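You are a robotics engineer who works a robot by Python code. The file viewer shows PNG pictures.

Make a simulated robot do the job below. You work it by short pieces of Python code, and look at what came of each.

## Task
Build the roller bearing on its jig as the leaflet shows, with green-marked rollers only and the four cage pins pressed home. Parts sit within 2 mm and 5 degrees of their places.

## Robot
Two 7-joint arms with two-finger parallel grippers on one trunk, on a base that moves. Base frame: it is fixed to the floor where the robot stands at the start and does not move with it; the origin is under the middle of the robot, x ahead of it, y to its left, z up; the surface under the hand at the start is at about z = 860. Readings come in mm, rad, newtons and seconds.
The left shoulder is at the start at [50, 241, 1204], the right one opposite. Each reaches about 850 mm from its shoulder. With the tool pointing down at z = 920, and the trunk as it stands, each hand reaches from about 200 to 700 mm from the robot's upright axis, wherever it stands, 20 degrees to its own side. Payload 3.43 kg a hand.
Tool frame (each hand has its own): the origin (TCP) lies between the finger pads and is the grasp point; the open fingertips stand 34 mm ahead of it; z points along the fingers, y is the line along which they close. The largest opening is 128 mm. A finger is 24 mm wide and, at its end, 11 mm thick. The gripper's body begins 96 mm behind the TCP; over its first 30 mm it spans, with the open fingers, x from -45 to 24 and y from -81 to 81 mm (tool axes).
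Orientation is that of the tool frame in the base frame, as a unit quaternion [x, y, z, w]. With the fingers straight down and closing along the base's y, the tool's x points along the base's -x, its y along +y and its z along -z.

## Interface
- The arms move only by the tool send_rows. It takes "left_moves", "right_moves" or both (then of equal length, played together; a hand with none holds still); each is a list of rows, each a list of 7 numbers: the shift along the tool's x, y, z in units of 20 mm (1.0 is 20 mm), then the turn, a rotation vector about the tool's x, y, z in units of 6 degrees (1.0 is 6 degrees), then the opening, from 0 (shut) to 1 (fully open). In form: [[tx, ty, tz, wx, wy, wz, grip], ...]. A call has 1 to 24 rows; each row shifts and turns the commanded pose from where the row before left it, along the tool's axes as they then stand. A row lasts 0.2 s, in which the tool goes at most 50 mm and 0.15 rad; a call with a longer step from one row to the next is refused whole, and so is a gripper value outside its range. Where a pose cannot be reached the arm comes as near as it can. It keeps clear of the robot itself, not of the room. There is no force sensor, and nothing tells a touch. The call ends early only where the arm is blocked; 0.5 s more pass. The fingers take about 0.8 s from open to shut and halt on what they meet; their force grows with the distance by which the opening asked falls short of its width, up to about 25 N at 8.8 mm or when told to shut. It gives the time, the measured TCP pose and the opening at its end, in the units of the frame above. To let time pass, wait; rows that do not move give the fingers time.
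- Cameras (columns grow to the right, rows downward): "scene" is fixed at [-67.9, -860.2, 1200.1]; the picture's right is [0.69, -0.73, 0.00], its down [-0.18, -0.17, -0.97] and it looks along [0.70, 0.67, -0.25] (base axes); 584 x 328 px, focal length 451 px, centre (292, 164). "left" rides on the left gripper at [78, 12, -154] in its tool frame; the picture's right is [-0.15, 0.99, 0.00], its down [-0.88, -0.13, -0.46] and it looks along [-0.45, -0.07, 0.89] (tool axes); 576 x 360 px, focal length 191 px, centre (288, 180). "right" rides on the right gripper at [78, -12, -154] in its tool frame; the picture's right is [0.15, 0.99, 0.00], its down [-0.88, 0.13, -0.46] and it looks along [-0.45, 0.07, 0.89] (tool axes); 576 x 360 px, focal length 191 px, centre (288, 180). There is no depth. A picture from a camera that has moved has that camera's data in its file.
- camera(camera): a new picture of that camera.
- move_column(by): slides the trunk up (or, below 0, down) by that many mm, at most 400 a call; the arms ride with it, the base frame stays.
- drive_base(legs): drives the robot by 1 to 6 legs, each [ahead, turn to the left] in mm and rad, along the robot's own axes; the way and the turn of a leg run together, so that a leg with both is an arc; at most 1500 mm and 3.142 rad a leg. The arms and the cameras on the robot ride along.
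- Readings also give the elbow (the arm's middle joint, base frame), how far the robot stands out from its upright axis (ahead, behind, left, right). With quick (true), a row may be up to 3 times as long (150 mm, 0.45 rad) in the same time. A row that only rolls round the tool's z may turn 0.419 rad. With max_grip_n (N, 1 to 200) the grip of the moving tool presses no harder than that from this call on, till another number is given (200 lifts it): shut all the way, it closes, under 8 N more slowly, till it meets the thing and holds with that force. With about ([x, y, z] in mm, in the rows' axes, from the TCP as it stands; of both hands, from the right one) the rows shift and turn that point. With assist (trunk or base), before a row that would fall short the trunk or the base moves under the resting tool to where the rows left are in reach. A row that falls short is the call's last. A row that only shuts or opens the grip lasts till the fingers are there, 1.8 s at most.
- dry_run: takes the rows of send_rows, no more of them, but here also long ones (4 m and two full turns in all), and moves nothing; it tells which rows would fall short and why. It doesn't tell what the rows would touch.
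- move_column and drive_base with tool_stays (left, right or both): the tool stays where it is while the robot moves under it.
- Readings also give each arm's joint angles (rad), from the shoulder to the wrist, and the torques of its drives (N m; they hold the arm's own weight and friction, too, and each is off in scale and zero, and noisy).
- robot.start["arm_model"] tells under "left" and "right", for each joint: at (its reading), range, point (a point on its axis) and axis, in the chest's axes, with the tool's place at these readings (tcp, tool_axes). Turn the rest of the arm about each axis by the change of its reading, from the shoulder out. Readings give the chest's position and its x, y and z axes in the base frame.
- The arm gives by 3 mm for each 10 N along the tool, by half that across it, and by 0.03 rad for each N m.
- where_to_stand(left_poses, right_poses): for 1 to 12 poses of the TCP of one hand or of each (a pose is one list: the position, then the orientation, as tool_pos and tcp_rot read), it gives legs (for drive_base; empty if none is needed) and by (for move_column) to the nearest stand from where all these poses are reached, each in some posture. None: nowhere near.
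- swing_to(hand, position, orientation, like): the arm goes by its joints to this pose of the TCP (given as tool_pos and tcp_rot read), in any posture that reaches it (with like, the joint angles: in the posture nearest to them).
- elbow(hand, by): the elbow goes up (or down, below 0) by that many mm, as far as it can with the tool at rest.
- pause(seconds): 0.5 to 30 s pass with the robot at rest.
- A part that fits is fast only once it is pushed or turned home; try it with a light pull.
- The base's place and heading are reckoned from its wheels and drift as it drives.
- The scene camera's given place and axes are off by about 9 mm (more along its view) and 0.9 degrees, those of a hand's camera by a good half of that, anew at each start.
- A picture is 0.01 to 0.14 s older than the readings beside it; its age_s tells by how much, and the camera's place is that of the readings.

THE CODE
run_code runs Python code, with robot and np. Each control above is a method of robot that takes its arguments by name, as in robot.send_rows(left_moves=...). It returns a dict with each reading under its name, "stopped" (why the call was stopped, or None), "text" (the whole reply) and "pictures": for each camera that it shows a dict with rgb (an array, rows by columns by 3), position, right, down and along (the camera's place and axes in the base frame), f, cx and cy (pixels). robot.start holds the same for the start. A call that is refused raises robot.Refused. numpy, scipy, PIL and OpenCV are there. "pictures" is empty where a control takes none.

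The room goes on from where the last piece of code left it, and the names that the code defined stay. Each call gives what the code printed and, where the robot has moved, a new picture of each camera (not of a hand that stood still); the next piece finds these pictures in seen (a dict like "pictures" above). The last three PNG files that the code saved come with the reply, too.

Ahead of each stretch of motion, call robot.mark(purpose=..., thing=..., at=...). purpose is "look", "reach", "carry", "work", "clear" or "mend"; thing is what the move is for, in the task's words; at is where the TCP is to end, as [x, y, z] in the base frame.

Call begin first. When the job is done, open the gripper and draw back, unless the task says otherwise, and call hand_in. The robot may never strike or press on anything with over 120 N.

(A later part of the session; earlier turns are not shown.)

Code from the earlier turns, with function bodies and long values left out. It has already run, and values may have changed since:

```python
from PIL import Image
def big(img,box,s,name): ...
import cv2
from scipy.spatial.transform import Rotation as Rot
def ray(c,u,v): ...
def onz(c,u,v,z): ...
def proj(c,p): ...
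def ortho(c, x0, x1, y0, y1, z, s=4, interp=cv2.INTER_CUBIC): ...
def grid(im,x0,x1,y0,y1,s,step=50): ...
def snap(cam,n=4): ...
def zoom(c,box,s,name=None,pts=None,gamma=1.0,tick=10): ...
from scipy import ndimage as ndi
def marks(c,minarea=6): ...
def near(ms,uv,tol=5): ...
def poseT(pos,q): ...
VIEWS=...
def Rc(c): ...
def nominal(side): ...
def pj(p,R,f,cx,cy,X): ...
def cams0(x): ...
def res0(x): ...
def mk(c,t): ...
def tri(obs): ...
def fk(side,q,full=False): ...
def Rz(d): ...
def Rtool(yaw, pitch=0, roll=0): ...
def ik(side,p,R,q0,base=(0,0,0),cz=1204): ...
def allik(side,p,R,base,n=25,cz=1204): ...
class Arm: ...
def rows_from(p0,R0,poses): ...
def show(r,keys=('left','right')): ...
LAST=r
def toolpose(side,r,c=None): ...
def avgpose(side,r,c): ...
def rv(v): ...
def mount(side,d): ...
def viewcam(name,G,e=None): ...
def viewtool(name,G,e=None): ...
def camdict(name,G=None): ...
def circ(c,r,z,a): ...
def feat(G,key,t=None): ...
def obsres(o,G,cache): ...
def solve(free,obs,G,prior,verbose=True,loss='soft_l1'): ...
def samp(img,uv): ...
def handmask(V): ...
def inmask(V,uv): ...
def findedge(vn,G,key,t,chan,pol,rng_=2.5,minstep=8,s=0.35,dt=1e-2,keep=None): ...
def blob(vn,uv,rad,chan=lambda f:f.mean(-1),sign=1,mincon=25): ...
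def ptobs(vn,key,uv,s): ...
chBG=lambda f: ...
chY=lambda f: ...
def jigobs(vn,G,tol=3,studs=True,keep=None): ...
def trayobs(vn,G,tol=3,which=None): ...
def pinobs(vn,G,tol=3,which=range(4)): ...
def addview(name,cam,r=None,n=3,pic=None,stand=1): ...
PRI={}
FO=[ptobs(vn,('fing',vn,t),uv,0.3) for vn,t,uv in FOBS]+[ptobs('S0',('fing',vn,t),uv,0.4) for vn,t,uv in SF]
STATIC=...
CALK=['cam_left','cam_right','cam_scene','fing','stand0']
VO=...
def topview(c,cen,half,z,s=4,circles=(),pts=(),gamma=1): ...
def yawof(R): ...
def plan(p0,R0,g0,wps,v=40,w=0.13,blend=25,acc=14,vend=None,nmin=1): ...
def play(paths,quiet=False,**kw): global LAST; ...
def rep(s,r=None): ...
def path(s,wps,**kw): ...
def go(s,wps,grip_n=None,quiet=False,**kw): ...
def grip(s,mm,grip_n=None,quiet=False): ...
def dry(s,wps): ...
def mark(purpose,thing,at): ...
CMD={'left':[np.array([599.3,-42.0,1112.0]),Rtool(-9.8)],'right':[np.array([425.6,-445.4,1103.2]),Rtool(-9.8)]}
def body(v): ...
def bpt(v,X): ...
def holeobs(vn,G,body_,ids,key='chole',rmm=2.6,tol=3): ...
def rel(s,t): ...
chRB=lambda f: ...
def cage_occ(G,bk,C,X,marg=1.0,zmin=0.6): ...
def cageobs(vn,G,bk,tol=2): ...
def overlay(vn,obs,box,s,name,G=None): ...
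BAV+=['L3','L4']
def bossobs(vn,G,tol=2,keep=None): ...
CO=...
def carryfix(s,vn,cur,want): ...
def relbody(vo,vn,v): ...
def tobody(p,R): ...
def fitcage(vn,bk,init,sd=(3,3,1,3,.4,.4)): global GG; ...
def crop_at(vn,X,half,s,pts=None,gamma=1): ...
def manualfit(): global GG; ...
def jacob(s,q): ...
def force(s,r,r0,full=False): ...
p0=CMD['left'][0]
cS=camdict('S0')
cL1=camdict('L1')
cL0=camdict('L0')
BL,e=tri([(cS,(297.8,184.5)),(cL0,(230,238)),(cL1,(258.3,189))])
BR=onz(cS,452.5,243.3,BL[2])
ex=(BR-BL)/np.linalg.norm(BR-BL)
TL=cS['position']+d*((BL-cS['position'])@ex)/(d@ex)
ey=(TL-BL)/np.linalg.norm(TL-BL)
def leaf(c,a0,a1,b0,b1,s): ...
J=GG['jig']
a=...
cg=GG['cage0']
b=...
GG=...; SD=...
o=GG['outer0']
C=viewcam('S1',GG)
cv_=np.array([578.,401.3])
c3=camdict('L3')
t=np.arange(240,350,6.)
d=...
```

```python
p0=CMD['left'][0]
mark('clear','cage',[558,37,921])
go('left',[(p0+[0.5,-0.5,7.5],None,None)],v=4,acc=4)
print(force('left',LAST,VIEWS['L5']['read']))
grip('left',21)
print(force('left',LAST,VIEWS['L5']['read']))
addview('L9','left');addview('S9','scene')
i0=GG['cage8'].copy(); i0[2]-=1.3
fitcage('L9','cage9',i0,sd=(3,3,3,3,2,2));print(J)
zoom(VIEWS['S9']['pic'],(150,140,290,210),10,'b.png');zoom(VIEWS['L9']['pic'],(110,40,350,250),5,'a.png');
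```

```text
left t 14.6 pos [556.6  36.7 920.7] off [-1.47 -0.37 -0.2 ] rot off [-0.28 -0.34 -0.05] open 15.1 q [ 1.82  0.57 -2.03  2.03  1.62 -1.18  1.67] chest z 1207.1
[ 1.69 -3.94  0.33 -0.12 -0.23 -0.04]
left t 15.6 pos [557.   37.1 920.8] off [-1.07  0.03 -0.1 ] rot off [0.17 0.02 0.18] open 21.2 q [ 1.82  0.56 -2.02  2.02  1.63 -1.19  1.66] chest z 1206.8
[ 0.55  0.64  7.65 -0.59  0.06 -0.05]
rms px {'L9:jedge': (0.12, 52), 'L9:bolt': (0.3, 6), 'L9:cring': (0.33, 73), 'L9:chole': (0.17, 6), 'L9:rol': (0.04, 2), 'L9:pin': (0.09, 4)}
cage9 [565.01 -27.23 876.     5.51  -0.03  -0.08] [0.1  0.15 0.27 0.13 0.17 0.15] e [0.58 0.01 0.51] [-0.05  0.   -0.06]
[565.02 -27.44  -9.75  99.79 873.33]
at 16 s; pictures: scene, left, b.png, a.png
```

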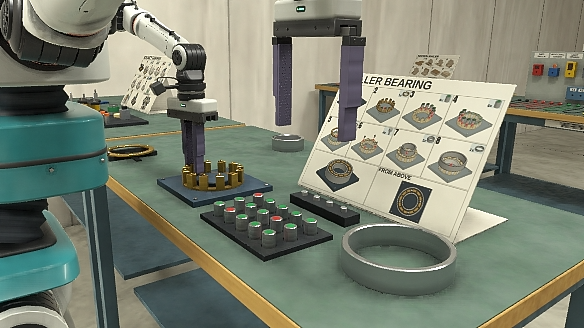

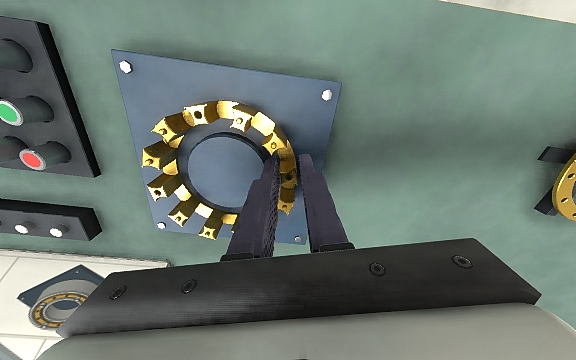

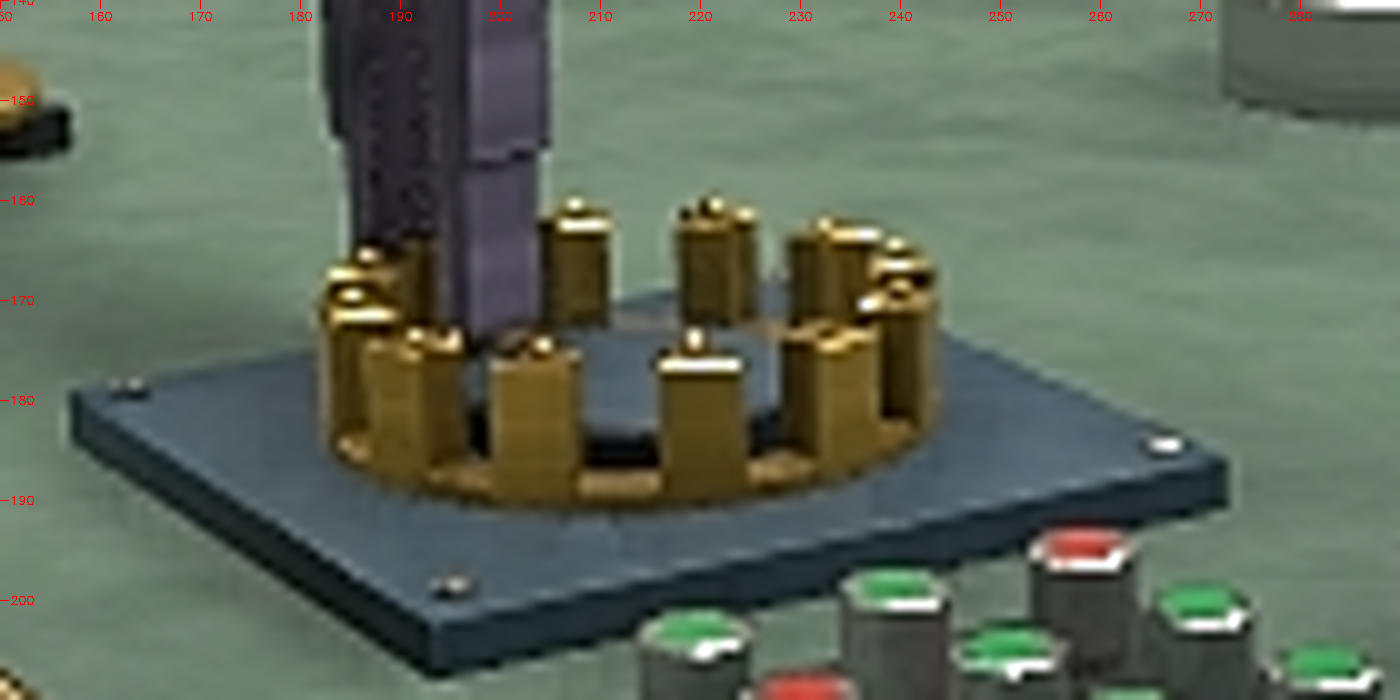

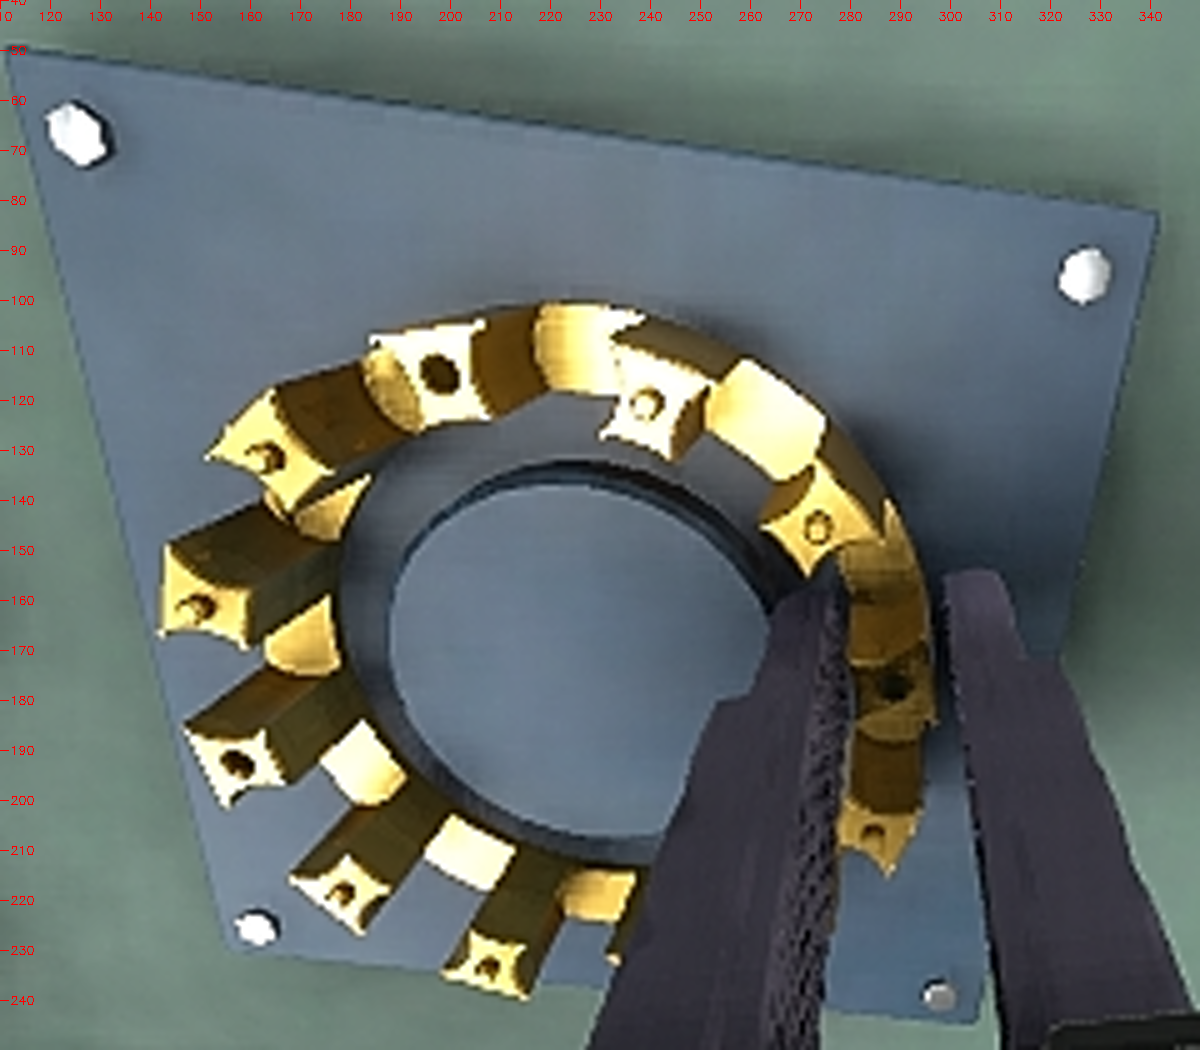

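```python
def sweep(va,vb,box,zs,s=1,hp=5):
    out=[]
    for z in zs:
        I=[]
        for v in(va,vb):
            c=dict(camdict(v)); c['rgb']=np.log(c['f32'].mean(-1)+5).astype(np.float32); a=ortho(c,*box,z,s)
            a=cv2.GaussianBlur(a,(0,0),1.6*s)-cv2.GaussianBlur(a,(0,0),hp*s); I.append(a[6:-6,6:-6].ravel())
        out.append(np.corrcoef(*I)[0,1])
    return np.round(zs[int(np.argmax(out))],2),round(max(out),2),round(min(out),2)
zs=np.arange(854,868,.25)
for va,vb,box in [('L2','L4',(600,680,130,280)),('L3','L9',(600,680,130,280)),('L1','L9',(500,620,130,280)),('L0','L9',(470,520,110,280)),('L1','L3',(580,670,110,280)),('L1','L2',(580,670,110,280))]: print('table',va,vb,sweep(va,vb,box,zs))
zs=np.arange(868,882,.25)
for va,vb,box in [('L1','L9',(472,492,-95,-20)),('L0','L9',(472,492,-95,-20)),('L1','L4',(482,500,-30,50)),('L0','L4',(482,500,-30,50)),('R1','L0',(490,630,-110,-78)),('L1','L0',(490,510,-90,50))]: print('jig',va,vb,sweep(va,vb,box,zs))
zs=np.arange(878,892,.25)
for va,vb,box in [('L1','L9',(538,590,-55,-10)),('L0','L9',(538,590,-55,-10)),('L0','L4',(538,590,-55,-10))]: print('boss',va,vb,sweep(va,vb,box,zs))
t=np.arange(170,300,10.)
a=zoom(VIEWS['S0']['pic'],(185,170,245,195),26,pts=np.vstack([pj(*viewcam('S0',GG),circ(J,41.8,z,t)) for z in(872.5,874.7,884)]),tick=5)
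t=np.arange(90,240,8.)
b=zoom(VIEWS['L9']['pic'],(190,125,268,165),20,pts=np.vstack([pj(*viewcam('L9',GG),circ(J,41.8,z,t)) for z in(872.5,874.7,884)]),tick=5,gamma=.7)
Image.fromarray(np.vstack([a,b])).save('a.png')
```

```text
table L2 L4 (np.float64(867.5), np.float64(0.07), np.float64(0.02))
table L3 L9 (np.float64(863.0), np.float64(0.06), np.float64(-0.03))
table L1 L9 (np.float64(860.25), np.float64(0.62), np.float64(0.38))
table L0 L9 (np.float64(857.0), np.float64(0.16), np.float64(0.07))
table L1 L3 (np.float64(867.25), np.float64(0.02), np.float64(-0.01))
table L1 L2 (np.float64(859.5), np.float64(0.0), np.float64(-0.01))
jig L1 L9 (np.float64(876.75), np.float64(0.69), np.float64(0.37))
jig L0 L9 (np.float64(874.25), np.float64(0.69), np.float64(0.59))
jig L1 L4 (np.float64(868.0), np.float64(0.11), np.float64(-0.32))
jig L0 L4 (np.float64(877.75), np.float64(-0.05), np.float64(-0.08))
jig R1 L0 (np.float64(879.25), np.float64(0.16), np.float64(-0.3))
jig L1 L0 (np.float64(881.75), np.float64(0.33), np.float64(-0.69))
boss L1 L9 (np.float64(885.5), np.float64(0.54), np.float64(0.19))
boss L0 L9 (np.float64(888.0), np.float64(0.73), np.float64(0.54))
boss L0 L4 (np.float64(878.0), np.float64(0.49), np.float64(0.06))
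at 16 s; pictures: a.png
```

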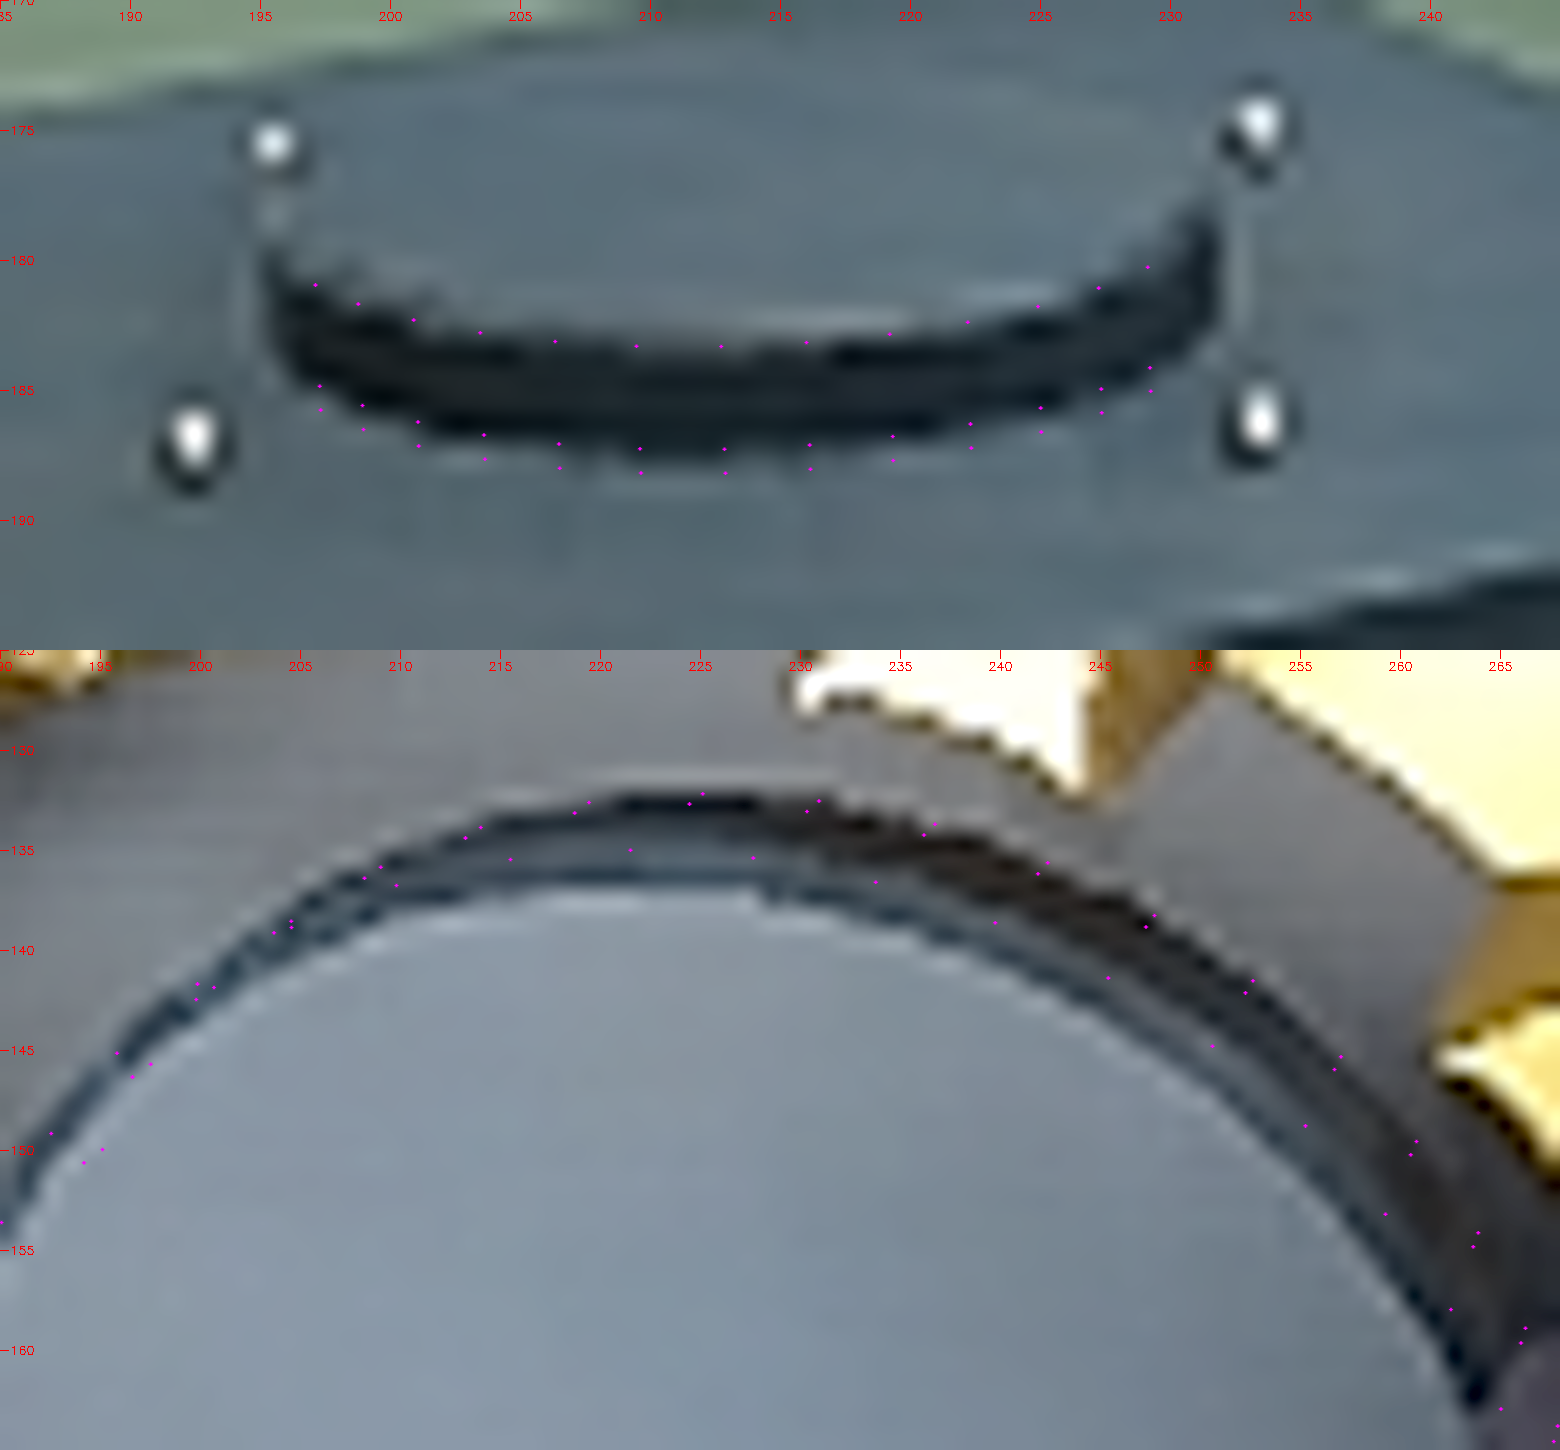

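```python
TZ=860.2; PZ=874.5
base=(158.8,-13.2,-9.78)
def toworld(p): return Rz(base[2])@p+[base[0],base[1],1204]
q0=np.array(LAST['right_joint angles'])
r04=np.r_[GG['r04'],0]
for like in ([1.7,0.8,-1.9,2.3,-1.5,1.3,-1.6],[1.3,0.8,-1.5,2.3,-1.7,1.6,-1.6]):
    q1,e=ik('right',r04+[0,0,975],Rtool(-9.7),np.array(like),base); print(q1,e)
    for u in np.linspace(0,1,9):
        p,R,pts=fk('right',q0+(q1-q0)*u,True); print('  ',toworld(p),Rz(base[2])@R[:,2],toworld(pts[3]))
cvc=np.array([578.,401.3])
for ang in(170,350):
  for yaw in(80,-100):
    p=circ(cvc,64,960,[ang])[0]; print(ang,yaw,p,ik('left',p,Rtool(yaw),np.array(LAST['left_joint angles']),base))
```

```text
[ 1.83  0.7  -1.81  2.28 -1.47  1.39 -1.59] 0.00010900654502487246
   [ 426.08 -445.69 1099.24] [-0.  0. -1.] [ 149.15 -555.72 1295.32]
   [ 420.79 -443.16 1068.72] [ 0.04  0.12 -0.99] [ 130.16 -564.02 1252.06]
   [ 428.6  -415.7  1039.16] [ 0.07  0.24 -0.97] [ 134.11 -568.22 1206.98]
   [ 444.36 -368.65 1018.06] [ 0.07  0.35 -0.94] [ 159.75 -567.97 1169.38]
   [ 459.14 -310.74 1007.37] [ 0.05  0.41 -0.91] [ 202.14 -562.74 1147.19]
   [ 465.58 -253.15 1002.89] [ 0.    0.41 -0.91] [ 253.59 -551.94 1145.61]
   [ 462.2  -208.06  997.66] [-0.03  0.34 -0.94] [ 305.13 -535.08 1166.29]
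   [ 454.33 -186.53  987.39] [-0.04  0.2  -0.98] [ 348.01 -511.87 1207.27]
   [ 450.65 -196.06  975.  ] [ 0.  0. -1.] [ 375.07 -482.33 1263.54]
[ 1.44  0.71 -1.41  2.28 -1.6   1.69 -1.58] 0.00013390756108849202
   [ 426.08 -445.69 1099.24] [-0.  0. -1.] [ 149.15 -555.72 1295.32]
   [ 415.39 -448.66 1068.42] [ 0.01  0.09 -1.  ] [ 132.23 -564.16 1252.68]
   [ 415.64 -430.47 1036.82] [ 0.01  0.18 -0.98] [ 133.73 -568.17 1207.91]
   [ 424.72 -395.12 1010.75] [ 0.01  0.26 -0.97] [ 153.28 -567.51 1167.39]
   [ 437.39 -348.49  993.61] [-0.02  0.31 -0.95] [ 188.23 -561.93 1136.94]
   [ 447.95 -297.79  984.97] [-0.04  0.31 -0.95] [ 234.07 -551.12 1121.01]
   [ 452.9  -250.79  981.41] [-0.06  0.26 -0.96] [ 285.05 -534.84 1122.16]
   [ 452.51 -214.88  978.81] [-0.05  0.15 -0.99] [ 334.96 -512.99 1140.77]
   [ 450.65 -196.06  975.  ] [ 0.  0. -1.] [ 377.99 -485.63 1175.09]
170 80 [514.97 412.41 960.  ] (array([ 1.8 ,  1.85, -1.78,  2.13,  1.52, -1.61,  1.85]), np.float64(0.00063608983355022))
170 -100 [514.97 412.41 960.  ] (array([ 1.78,  1.85, -1.77,  2.13,  1.53, -1.61, -1.29]), np.float64(0.0022092748977562415))
350 80 [641.03 390.19 960.  ] (array([ 1.95,  1.42, -2.02,  1.72,  1.62, -1.49,  1.85]), np.float64(0.00029867586894200676))
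350 -100 [641.03 390.19 960.  ] (array([ 1.93,  1.42, -2.  ,  1.72,  1.61, -1.49, -1.29]), np.float64(0.0020784753650976103))
at 16 s; pictures: none, as the robot has not moved
```

```python
p0=CMD['left'][0]; pcv=circ(cvc,64,965,[185.3])[0]; Rcv=Rtool(-84.7)
print(dry('left',[(p0+[0,0,45],None,None),(pcv,Rcv,30)]))
mark('clear','cage',pcv)
go('left',[(p0+[0,0,52],None,24),(pcv+[0,0,8],Rcv,30)],v=42,acc=12)
addview('L10','left')
pr=np.r_[GG['r14'],975]
q1,e=ik('right',pr,Rtool(-9.7),np.array([1.7,0.7,-1.8,2.2,-1.5,1.35,-1.6]),base);print(q1,e)
mark('reach','green-marked roller',pr)
r=robot.swing_to(hand='right',position=[float(v) for v in pr],orientation=[float(v) for v in Rot.from_matrix(Rtool(-9.7)).as_quat()],like=[float(v) for v in q1]); LAST=r
CMD['right']=[pr.copy(),Rtool(-9.7)]; print(r['stopped']); rep('right');rep('left')
addview('R2','right');addview('S10','scene')
zoom(VIEWS['R2']['pic'],(100,20,560,270),3,'a.png',tick=20);zoom(VIEWS['L10']['pic'],(230,70,430,240),7,'b.png');
```

```text
every row is in reach
left t 19.3 pos [513.8 397.9 974.2] off [-0.47  2.51  1.2 ] rot off [ 0.08 -0.08 -0.19] open 29.1 q [ 2.06  1.85 -1.94  2.17  1.52 -1.73 -0.97] chest z 1202.4
[ 1.77  0.68 -1.77  2.13 -1.47  1.43 -1.72] 0.00013060208921120432
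None
right t 23.4 pos [ 494.7 -202.8  974.3] off [ 0.7   0.65 -0.7 ] rot off [ 0.01  0.11 -0.06] open 128.1 q [ 1.79  0.68 -1.79  2.12 -1.46  1.41 -1.73] chest z 1204.5
left t 23.4 pos [513.4 398.2 974.1] off [-0.87  2.81  1.1 ] rot off [ 0.08 -0.08  0.13] open 29.1 q [ 2.09  1.86 -1.98  2.17  1.51 -1.73 -0.97] chest z 1204.5
at 23 s; pictures: scene, right, left, a.png, b.png
```

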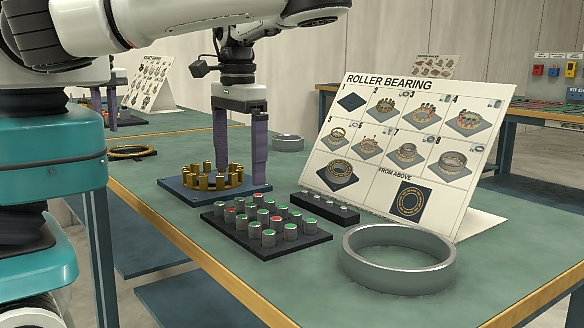

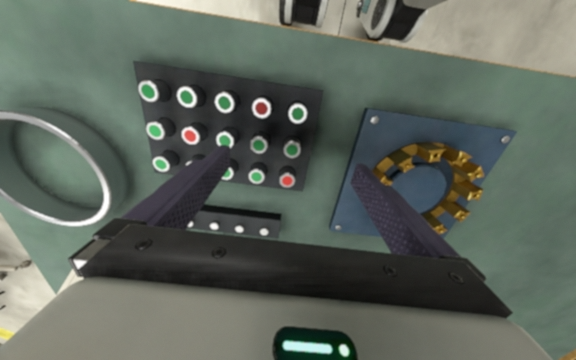

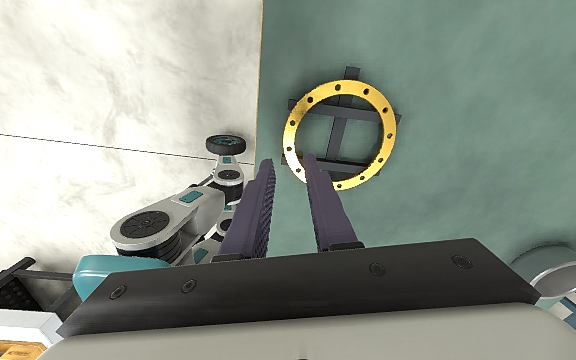

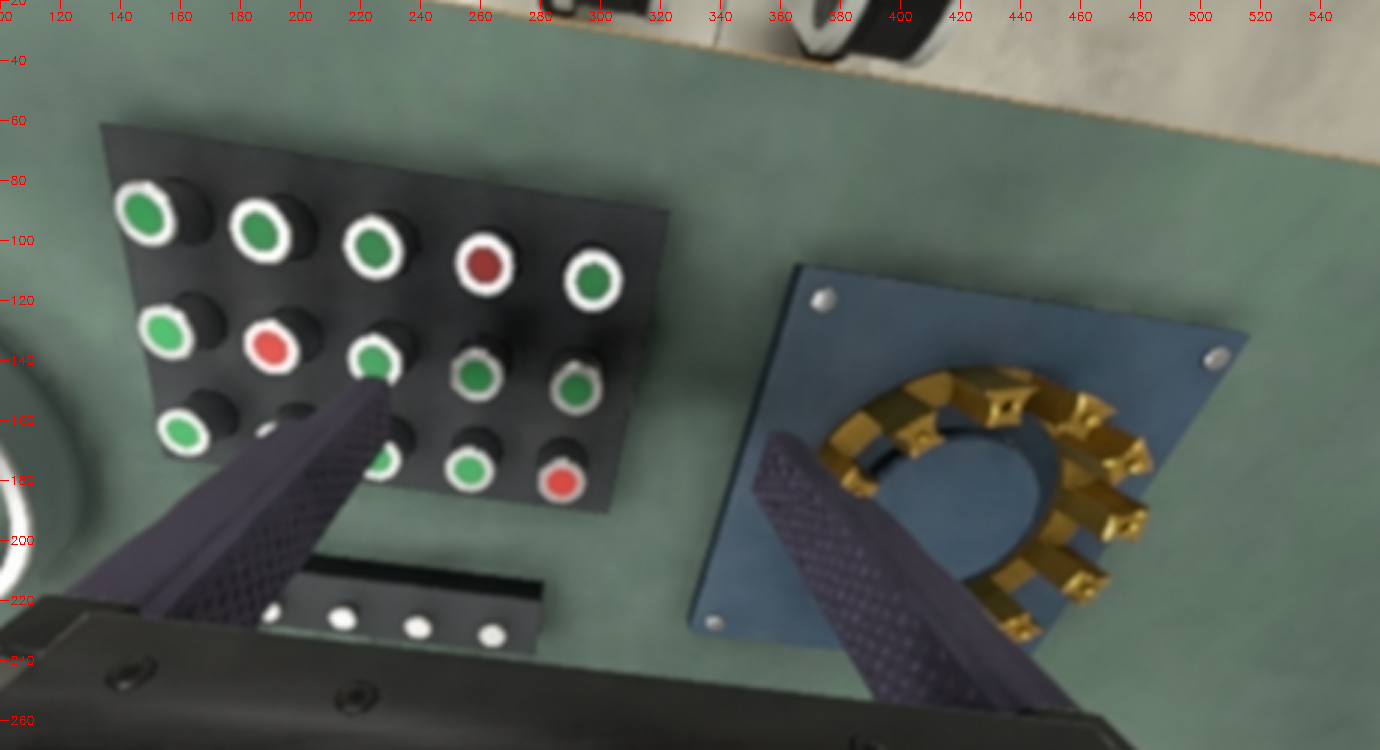

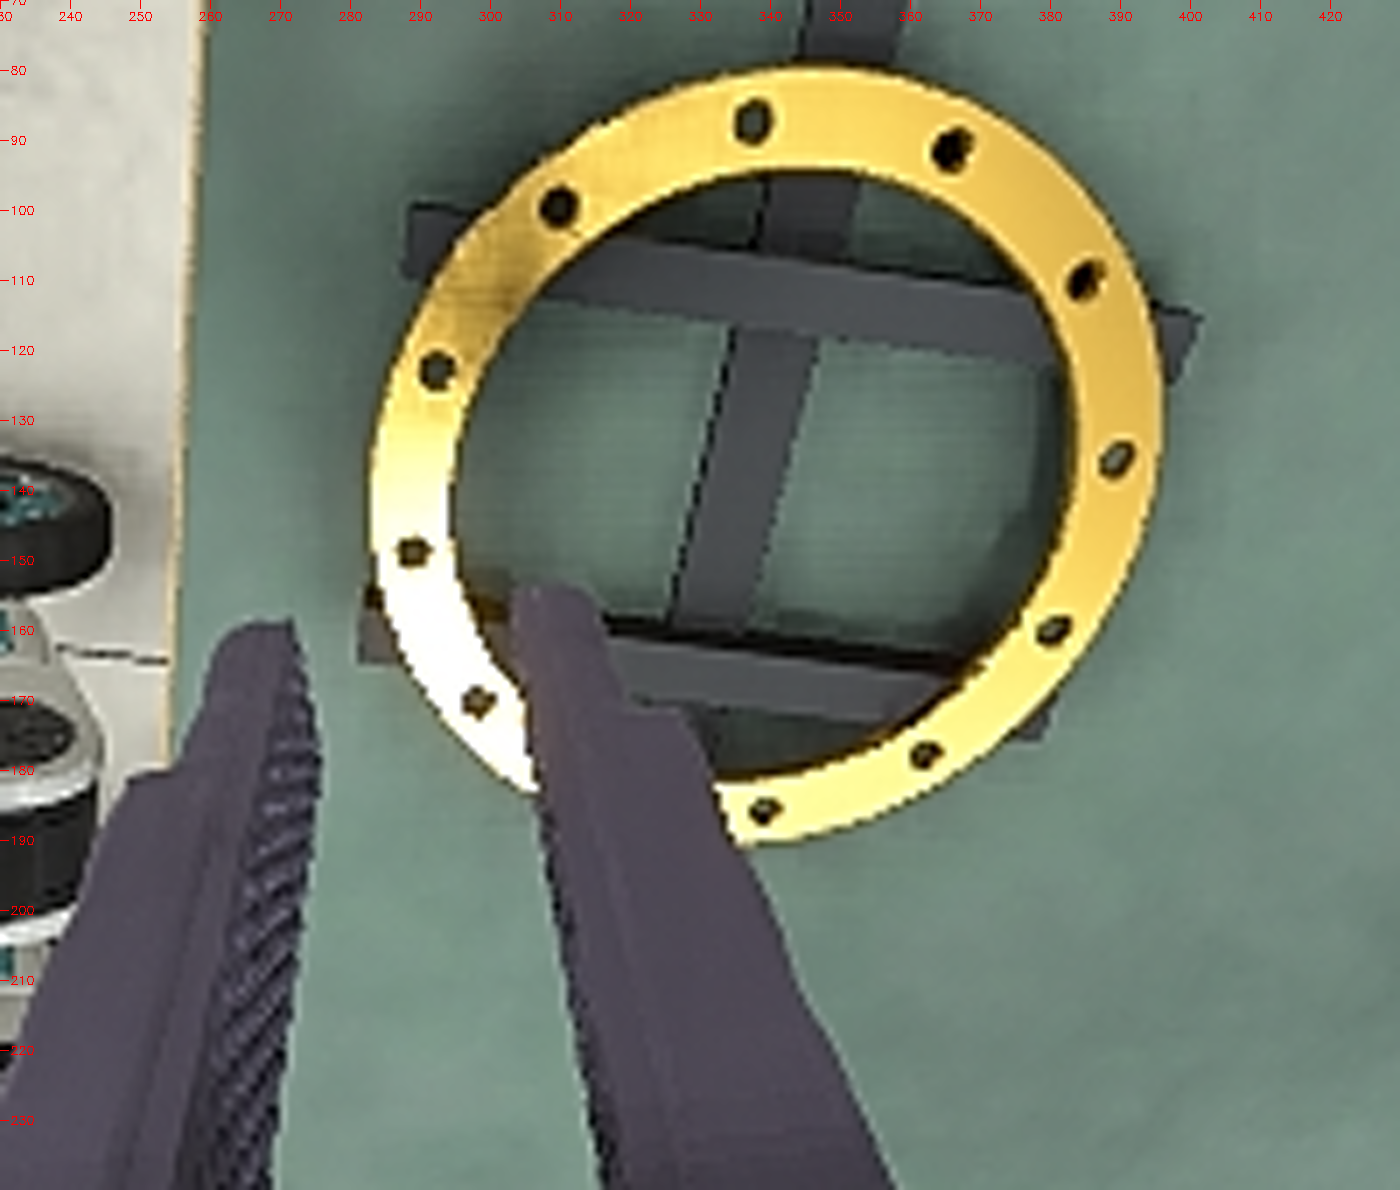

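```python
def markat(vn,uv,rad,red=False):
    f=VIEWS[vn]['pic']['f32']; img=(f[...,1]-f[...,0])/(f[...,1]+25) if not red else (f[...,0]-f[...,1])/(f[...,0]+25)
    uv=np.array(uv,float); g=np.mgrid[-rad:rad+.01:0.25,-rad:rad+.01:0.25].transpose(1,2,0); d=np.hypot(g[...,0],g[...,1])
    for it in range(5):
        v=samp(img,uv+g); hi=np.percentile(v[d<rad*.6],85)
        if hi<0.24: return None
        w=np.clip((v/hi-0.45)/0.3,0,1)*(d<rad); uv=uv+(g*w[...,None]).sum((0,1))/w.sum()
    return uv
REDS={(0,3),(1,1),(2,4)}; ONTRAY={(i,j) for i in range(3) for j in range(5)}
def trayobs(vn,G,tol=3,which=None):
    V=VIEWS[vn]; C=viewcam(vn,G); out=[]
    for (i,j) in (which if which is not None else V.setdefault('tray',set(ONTRAY))):
        X=feat(G,('rol',i,j)); uv=pj(*C,X)[0]; sc=C[2]/((X[0]-C[0])@C[1][:,2])
        if sc<0: continue
        rim=pj(*C,circ(X[0],6.5,X[0][2],np.arange(0,360,45)))
        if inmask(V,rim).any(): continue
        q=markat(vn,uv,np.linalg.norm(rim-uv,axis=1).max()*1.5+1,(i,j) in REDS)
        if q is not None and np.linalg.norm(q-uv)<tol: out.append(ptobs(vn,('rol',i,j),q,0.2))
    return out
GG['cageJ']=GG['cage9'].copy(); PRI['cageJ']=(GG['cageJ'].copy(),np.array([2,2,1,2,.01,.01])); PRI['cageJ'][0][4:]=0
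def sceneobs(vn,tol=2,cageholes=True):
    C=viewcam(vn,GG); kk=lambda X,uv:~cage_occ(GG,'cageJ',C,X,4,-50)
    o=jigobs(vn,GG,tol,studs=False,keep=kk)+trayobs(vn,GG,tol+1)+pinobs(vn,GG,tol,VIEWS[vn].setdefault('pins',list(PINS)))
    if cageholes: o+=holeobs(vn,GG,'cageJ',range(4),rmm=3.0,tol=tol)
    return o
PINS=[0,1,2,3]
def bundle(extra=()):
    global GG,SD
    GG,SD=solve(CALK+STATIC+['e_'+v for v in BAV if v[0]!='S']+['cage0','cage3','cage4','cageJ','cagedim']+list(extra),FO+sum([VO[v] for v in BAV],[])+CO,GG,PRI,verbose=False)
    for k in ['cam_left','cam_right','fing','jig','rz','pinz','cageJ']+list(extra): print(k,np.round(GG[k],4).tolist(),np.round(SD[k],3).tolist())
BAV+=['L9','R2']
for tol in (3,1.5):
    VO['L9']=sceneobs('L9',tol)+[o for o in cageobs('L9',GG,'cageJ',tol) if o['key'][0]=='cring'];VO['R2']=sceneobs('R2',tol)
    GG,_=solve(['e_R2','cam_right'],VO['R2']+VO['R1']+VO['R0']+FO,GG,PRI,verbose=False)
bundle(); solve(['e_R2'],VO['R2'],GG,PRI); print(GG['e_R2'])
overlay('R2',VO['R2'],(120,50,530,250),4,'a.png')
def intool(vn,X):
    p,R=viewtool(vn,GG); return (np.asarray(X)-p)@R
d=intool('R2',feat(GG,('rol',1,4))[0]);print(d)
```

```text
cam_left [-1.8735, -2.9324, 9.5814, -0.0004, 0.004, -0.0098, 0.0011] [0.279, 0.394, 0.766, 0.001, 0.001, 0.001, 0.002]
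cam_right [-1.4685, -1.388, 3.9783, -0.0027, -0.0162, 0.0019, 0.0019] [0.342, 0.507, 1.224, 0.002, 0.001, 0.001, 0.004]
fing [-0.1028, 1.001, -0.0622] [0.132, 0.216, 0.65]
jig [564.7717, -27.2197, -9.7667, 99.7858, 872.9822] [0.325, 0.246, 0.062, 0.1, 0.58]
rz [894.1045] [0.59]
pinz [888.3694] [0.657]
cageJ [564.5526, -26.7819, 876.1118, 5.4371, -0.0001, -0.0] [0.35, 0.285, 0.494, 0.146, 0.01, 0.01]
rms px {'R2:jedge': (0.15, 55), 'R2:bolt': (0.52, 6), 'R2:rol': (0.06, 26), 'R2:pin': (0.04, 2), 'R2:chole': (0.09, 2)}
[ 0.33 -0.63  0.23  0.   -0.    0.  ]
[ 1.45 -0.46 81.08]
at 23 s; pictures: a.png
```

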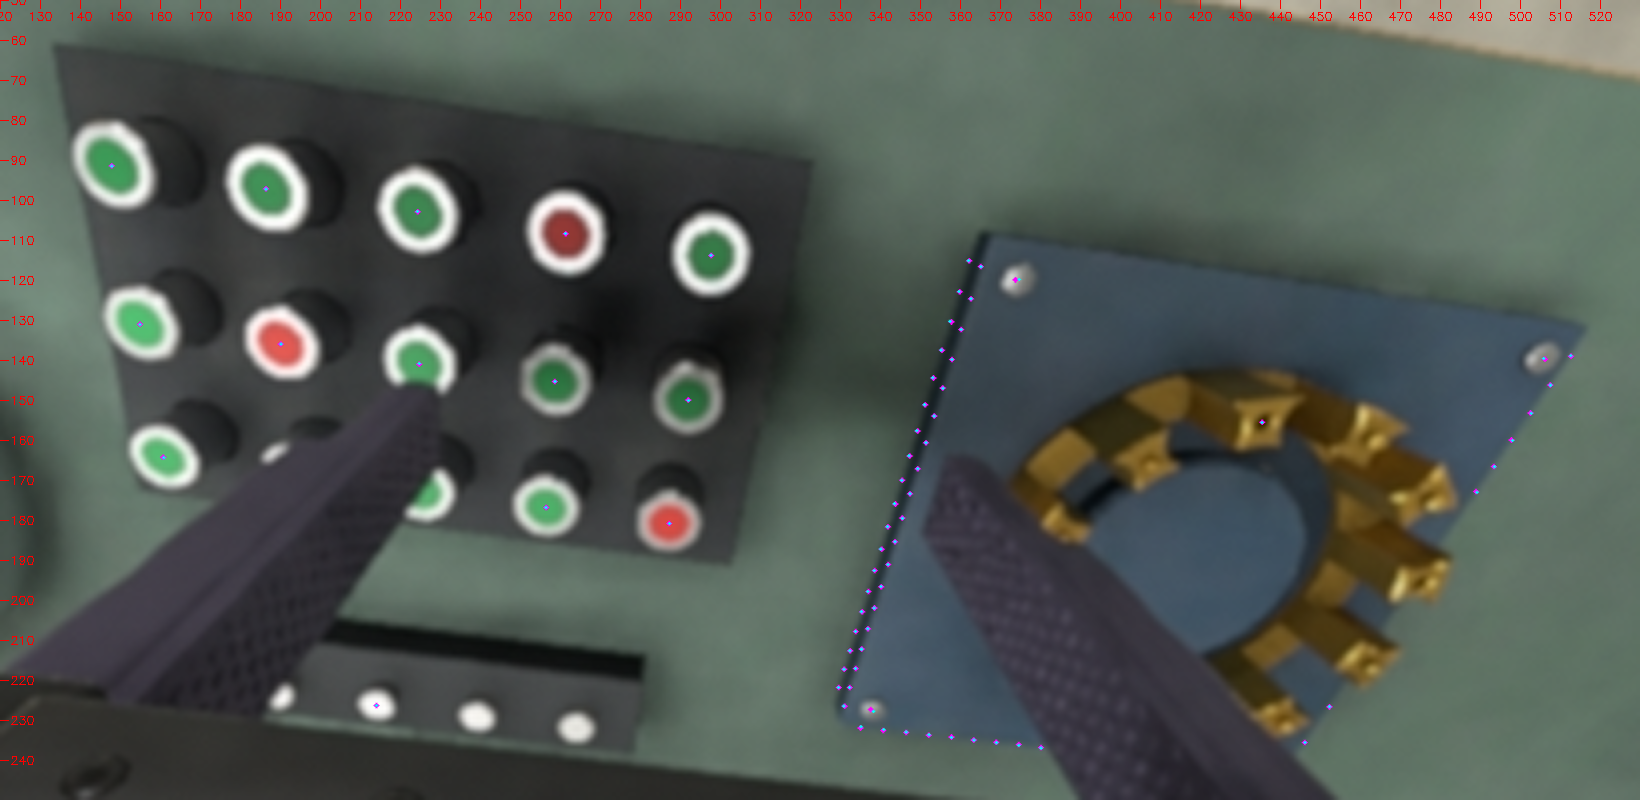

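```python
def handmask(V):
    if 'mask2' in V: return V['mask2']
    h,w=V['pic']['rgb'].shape[:2]; m=np.zeros((h,w),np.uint8); s=V['cam']
    if s!='scene':
        mp,mR=mount(s,GG['cam_'+s]); o=V['read'][s+'_opening']/2+0.8
        for sg in(1,-1):
            for (t0,t1,z0,z1) in((0,11.5,-2,34),(0,20,-30,0),(0,24,-90,-30)):
                P8=np.array([[x,sg*(o+y),z] for x in(-12,12) for y in(t0,t1) for z in(z0,z1)])
                cv2.fillConvexPoly(m,cv2.convexHull(np.round((pj(mp,mR,191.5,288,180,P8)-.5)*8).astype(np.int32)),1,8,3)
        yy,xx=np.mgrid[:h,:w]
        m[yy>(252-(xx-300)*0.088-3 if s=='left' else 243+(xx-300)*0.088-3)]=1
        for P8 in V.get('held',[]): cv2.fillConvexPoly(m,cv2.convexHull(np.round((pj(mp,mR,191.5,288,180,P8)-.5)*8).astype(np.int32)),1,8,3)
    m[:2]=1;m[-2:]=1;m[:,:2]=1;m[:,-2:]=1
    V['mask2']=ndi.binary_dilation(m>0,iterations=2); return V['mask2']
def locate(vn,tol=(3,1.5),verbose=True,**kw):
    global GG
    for t in tol:
        VO[vn]=sceneobs(vn,t,**kw); GG,SD=solve(['e_'+vn],VO[vn],GG,PRI,verbose=verbose and t==tol[-1])
    if verbose: print(vn,'e',GG['e_'+vn][:3],np.degrees(GG['e_'+vn][3:]),'sd',SD['e_'+vn][:3])
tg=rel('right',[d[0],d[1],d[2]-42])
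go('right',[(tg,None,31)],v=12,acc=8,nmin=5)
addview('R3','right'); locate('R3'); print(intool('R3',feat(GG,('rol',1,4))[0]),LAST['right_opening'])
im=overlay('R3',VO['R3'],(100,40,530,260),4,None); m=cv2.resize(handmask(VIEWS['R3'])[40:260,100:530].astype(np.uint8),None,fx=4,fy=4,interpolation=0)
im[ndi.binary_dilation(m)^(m>0)]=(255,255,0); Image.fromarray(im).save('a.png')
```

```text
right t 24.9 pos [ 491.9 -204.6  934.8] off [-0.59 -0.94 -1.12] rot off [-0.09  0.24 -0.06] open 31.3 q [ 1.71  0.67 -1.84  2.12 -1.57  1.36 -1.71] chest z 1204.4
rms px {'R3:jedge': (0.24, 24), 'R3:bolt': (1.25, 4), 'R3:rol': (0.08, 26), 'R3:chole': (0.28, 4)}
R3 e [ 0.37 -0.42  0.58] [-0.01  0.    0.02] sd [0.07 0.08 0.09]
[-0.67  1.29 41.48] 31.3
at 25 s; pictures: scene, right, a.png
```

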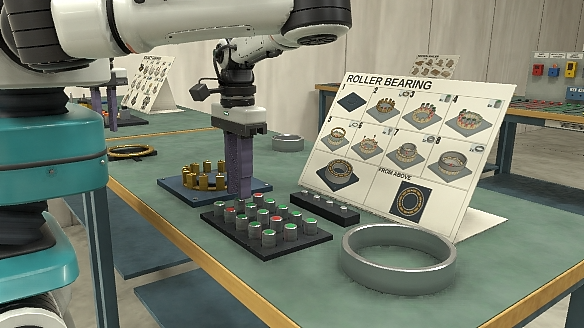

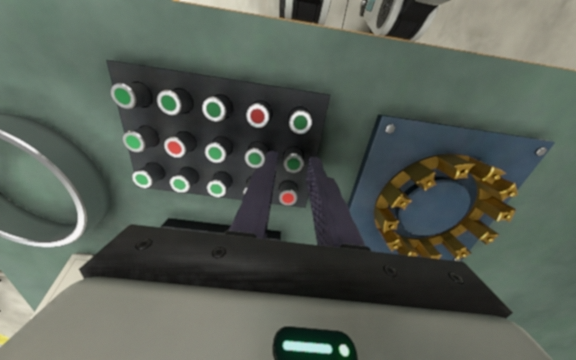

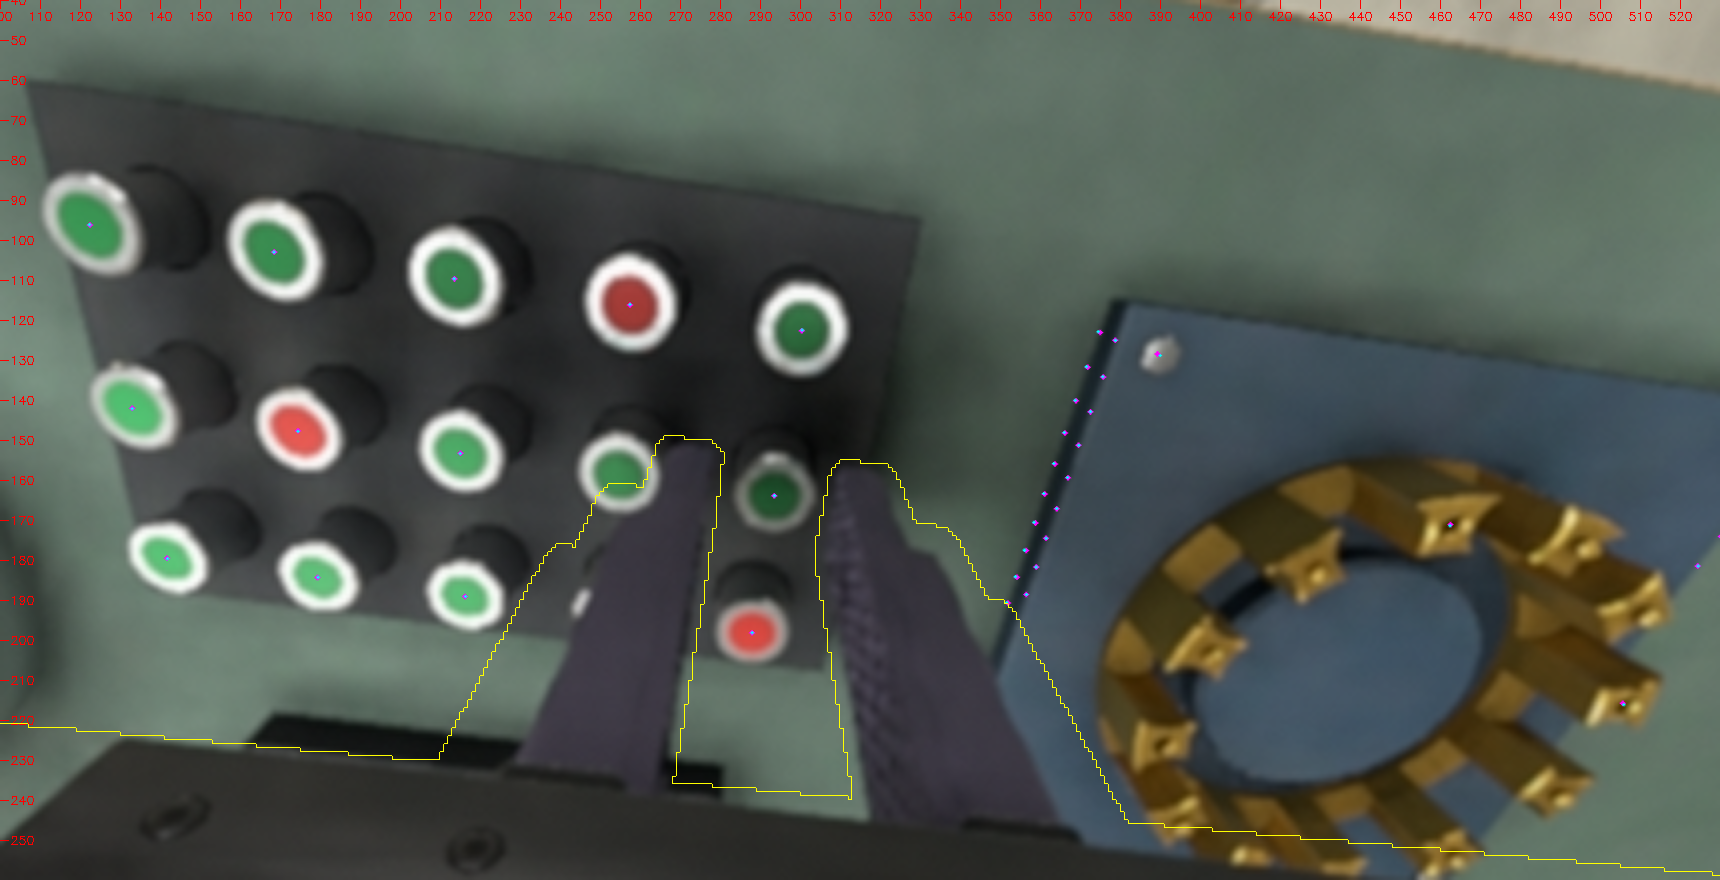

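```python
src=r'''
def handmask(V):
    if 'mask2' in V: return V['mask2']
    h,w=V['pic']['rgb'].shape[:2]; m=np.zeros((h,w),np.uint8); s=V['cam']
    if s!='scene':
        mp,mR=mount(s,GG['cam_'+s]); o=V['read'][s+'_opening']/2+0.8
        polys=[np.array([[x,sg*(o+y),z] for x in(-12,12) for y in(t0,t1) for z in(z0,z1)]) for sg in(1,-1) for (t0,t1,z0,z1) in((0,11,-6,34),(0,16.5,-90,-4))]
        for P8 in polys+V.get('held',[]): cv2.fillConvexPoly(m,cv2.convexHull(np.round((pj(mp,mR,191.5,288,180,P8)-.5)*8).astype(np.int32)),1,8,3)
        yy,xx=np.mgrid[:h,:w]
        m[yy>(252-(xx-300)*0.088-3 if s=='left' else 243+(xx-300)*0.088-3)]=1
    m[:2]=1;m[-2:]=1;m[:,:2]=1;m[:,-2:]=1
    V['mask2']=ndi.binary_dilation(m>0,iterations=2); return V['mask2']
def heldmark(vn,z):
    s=VIEWS[vn]['cam']; mp,mR=mount(s,GG['cam_'+s]); f=191.2*(1+GG['cam_'+s][6])
    uv=markat(vn,pj(mp,mR,f,288,180,[0,0,z]),10)
    if uv is None: return None
    d=mR@np.array([(uv[0]-288)/f,(uv[1]-180)/f,1]); return mp+d*(z-mp[2])/d[2]
def pocket(a,z): return circ(GG['cageJ'],64,z,[GG['cageJ'][3]-15+a])[0]
def pyaw(a): return (GG['cageJ'][3]-15+a-90+110)%180-110
'''
open('lib3.py','w').write(src); exec(src)
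RT=905.5 # expected roller top in the cage
d=intool('R3',feat(GG,('rol',1,4))[0])
tg=rel('right',[d[0],d[1],d[2]-19])
a=150; ph=pocket(a,RT+19+31); Rp=Rtool(pyaw(a)); print(ph,pyaw(a))
print(dry('right',[(tg,None,None),(tg+[0,0,50],None,None),(ph,Rp,None),(ph-[0,0,31],None,None)]))
go('right',[(tg,None,31)],v=12,acc=8)
grip('right',0)
ONTRAY.discard((1,4))
addview('R4','right'); locate('R4'); zt=intool('R4',feat(GG,('rol',1,4))[0]); print(zt,heldmark('R4',zt[2]))
```

```text
[515.21  13.98 955.5 ] 50.43712990080735
every row is in reach
right t 25.9 pos [ 494.6 -203.5  912.9] off [ 1.23 -1.   -0.54] rot off [-0.09  0.24 -0.06] open 31.3 q [ 1.67  0.66 -1.87  2.1  -1.63  1.32 -1.7 ] chest z 1204.4
right t 26.7 pos [ 494.6 -203.5  912.9] off [ 1.23 -1.   -0.54] rot off [ 0.02  0.23 -0.06] open 20.7 q [ 1.67  0.66 -1.87  2.1  -1.63  1.32 -1.7 ] chest z 1204.4
rms px {'R4:jedge': (0.21, 30), 'R4:bolt': (0.74, 2), 'R4:rol': (0.12, 24), 'R4:chole': (0.63, 4)}
R4 e [-0.35 -0.79  0.42] [-0.05  0.05  0.  ] sd [0.07 0.07 0.07]
[ 0.89 -0.06 19.03] [ 0.91  0.03 19.03]
at 27 s; pictures: scene, right
```

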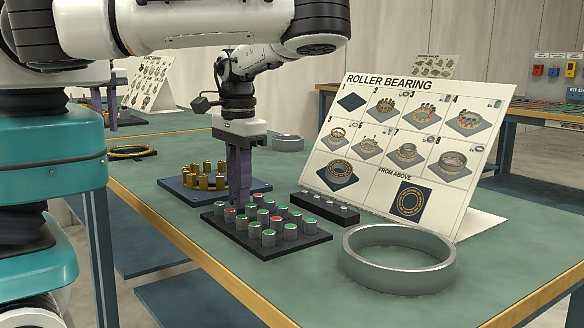

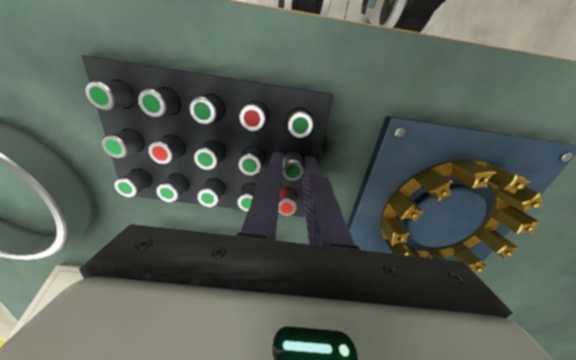

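```python
HELD=np.array([0.9,0,19.03])
def heldpoly(h,L=27,r=11.5): return np.vstack([circ(h,r,h[2]+z,np.arange(0,360,30)) for z in(0,L)])
p0=CMD['right'][0]; ph=pocket(a,RT+35)-Rp@HELD
mark('carry','green-marked roller',pocket(a,RT+19))
go('right',[(p0+[0,0,60],None,None),(ph+[0,0,14],Rp,None),(ph,Rp,None)],v=36,acc=12,vend=7,blend=22)
addview('R5','right');addview('S11','scene'); VIEWS['R5']['held']=[heldpoly(HELD)]
locate('R5'); h=heldmark('R5',HELD[2]); p,R=viewtool('R5',GG); X=p+R@h; print(h,X,X-pocket(a,RT))
overlay('R5',VO['R5'],(100,40,430,260),5,'a.png')
zoom(VIEWS['S11']['pic'],(160,130,260,200),14,'b.png',pts=pj(*viewcam('S11',GG),np.vstack([circ(X,11,X[2]-z,[200,235,270]) for z in(0,24,28)])));
```

```text
right t 30.0 pos [517.3  13.1 960.3] off [ 1.51 -1.58  0.77] rot off [ 0.05 -0.1  -0.13] open 0.0 q [ 1.68 -0.04 -1.7   1.64 -1.47  1.43 -2.52] chest z 1204.9
rms px {'R5:jedge': (0.15, 38), 'R5:bolt': (0.44, 8), 'R5:chole': (0.12, 4)}
R5 e [-0.19  0.17 -0.23] [-0.01  0.02  0.01] sd [0.17 0.14 0.2 ]
Traceback (most recent call last):
  File "code36", line 8, in <module>
    locate('R5'); h=heldmark('R5',HELD[2]); p,R=viewtool('R5',GG); X=p+R@h; print(h,X,X-pocket(a,RT))
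                                                                       ~^~
ValueError: matmul: Input operand 1 does not have enough dimensions (has 0, gufunc core with signature (n?,k),(k,m?)->(n?,m?) requires 1)
at 30 s; pictures: scene, right
```

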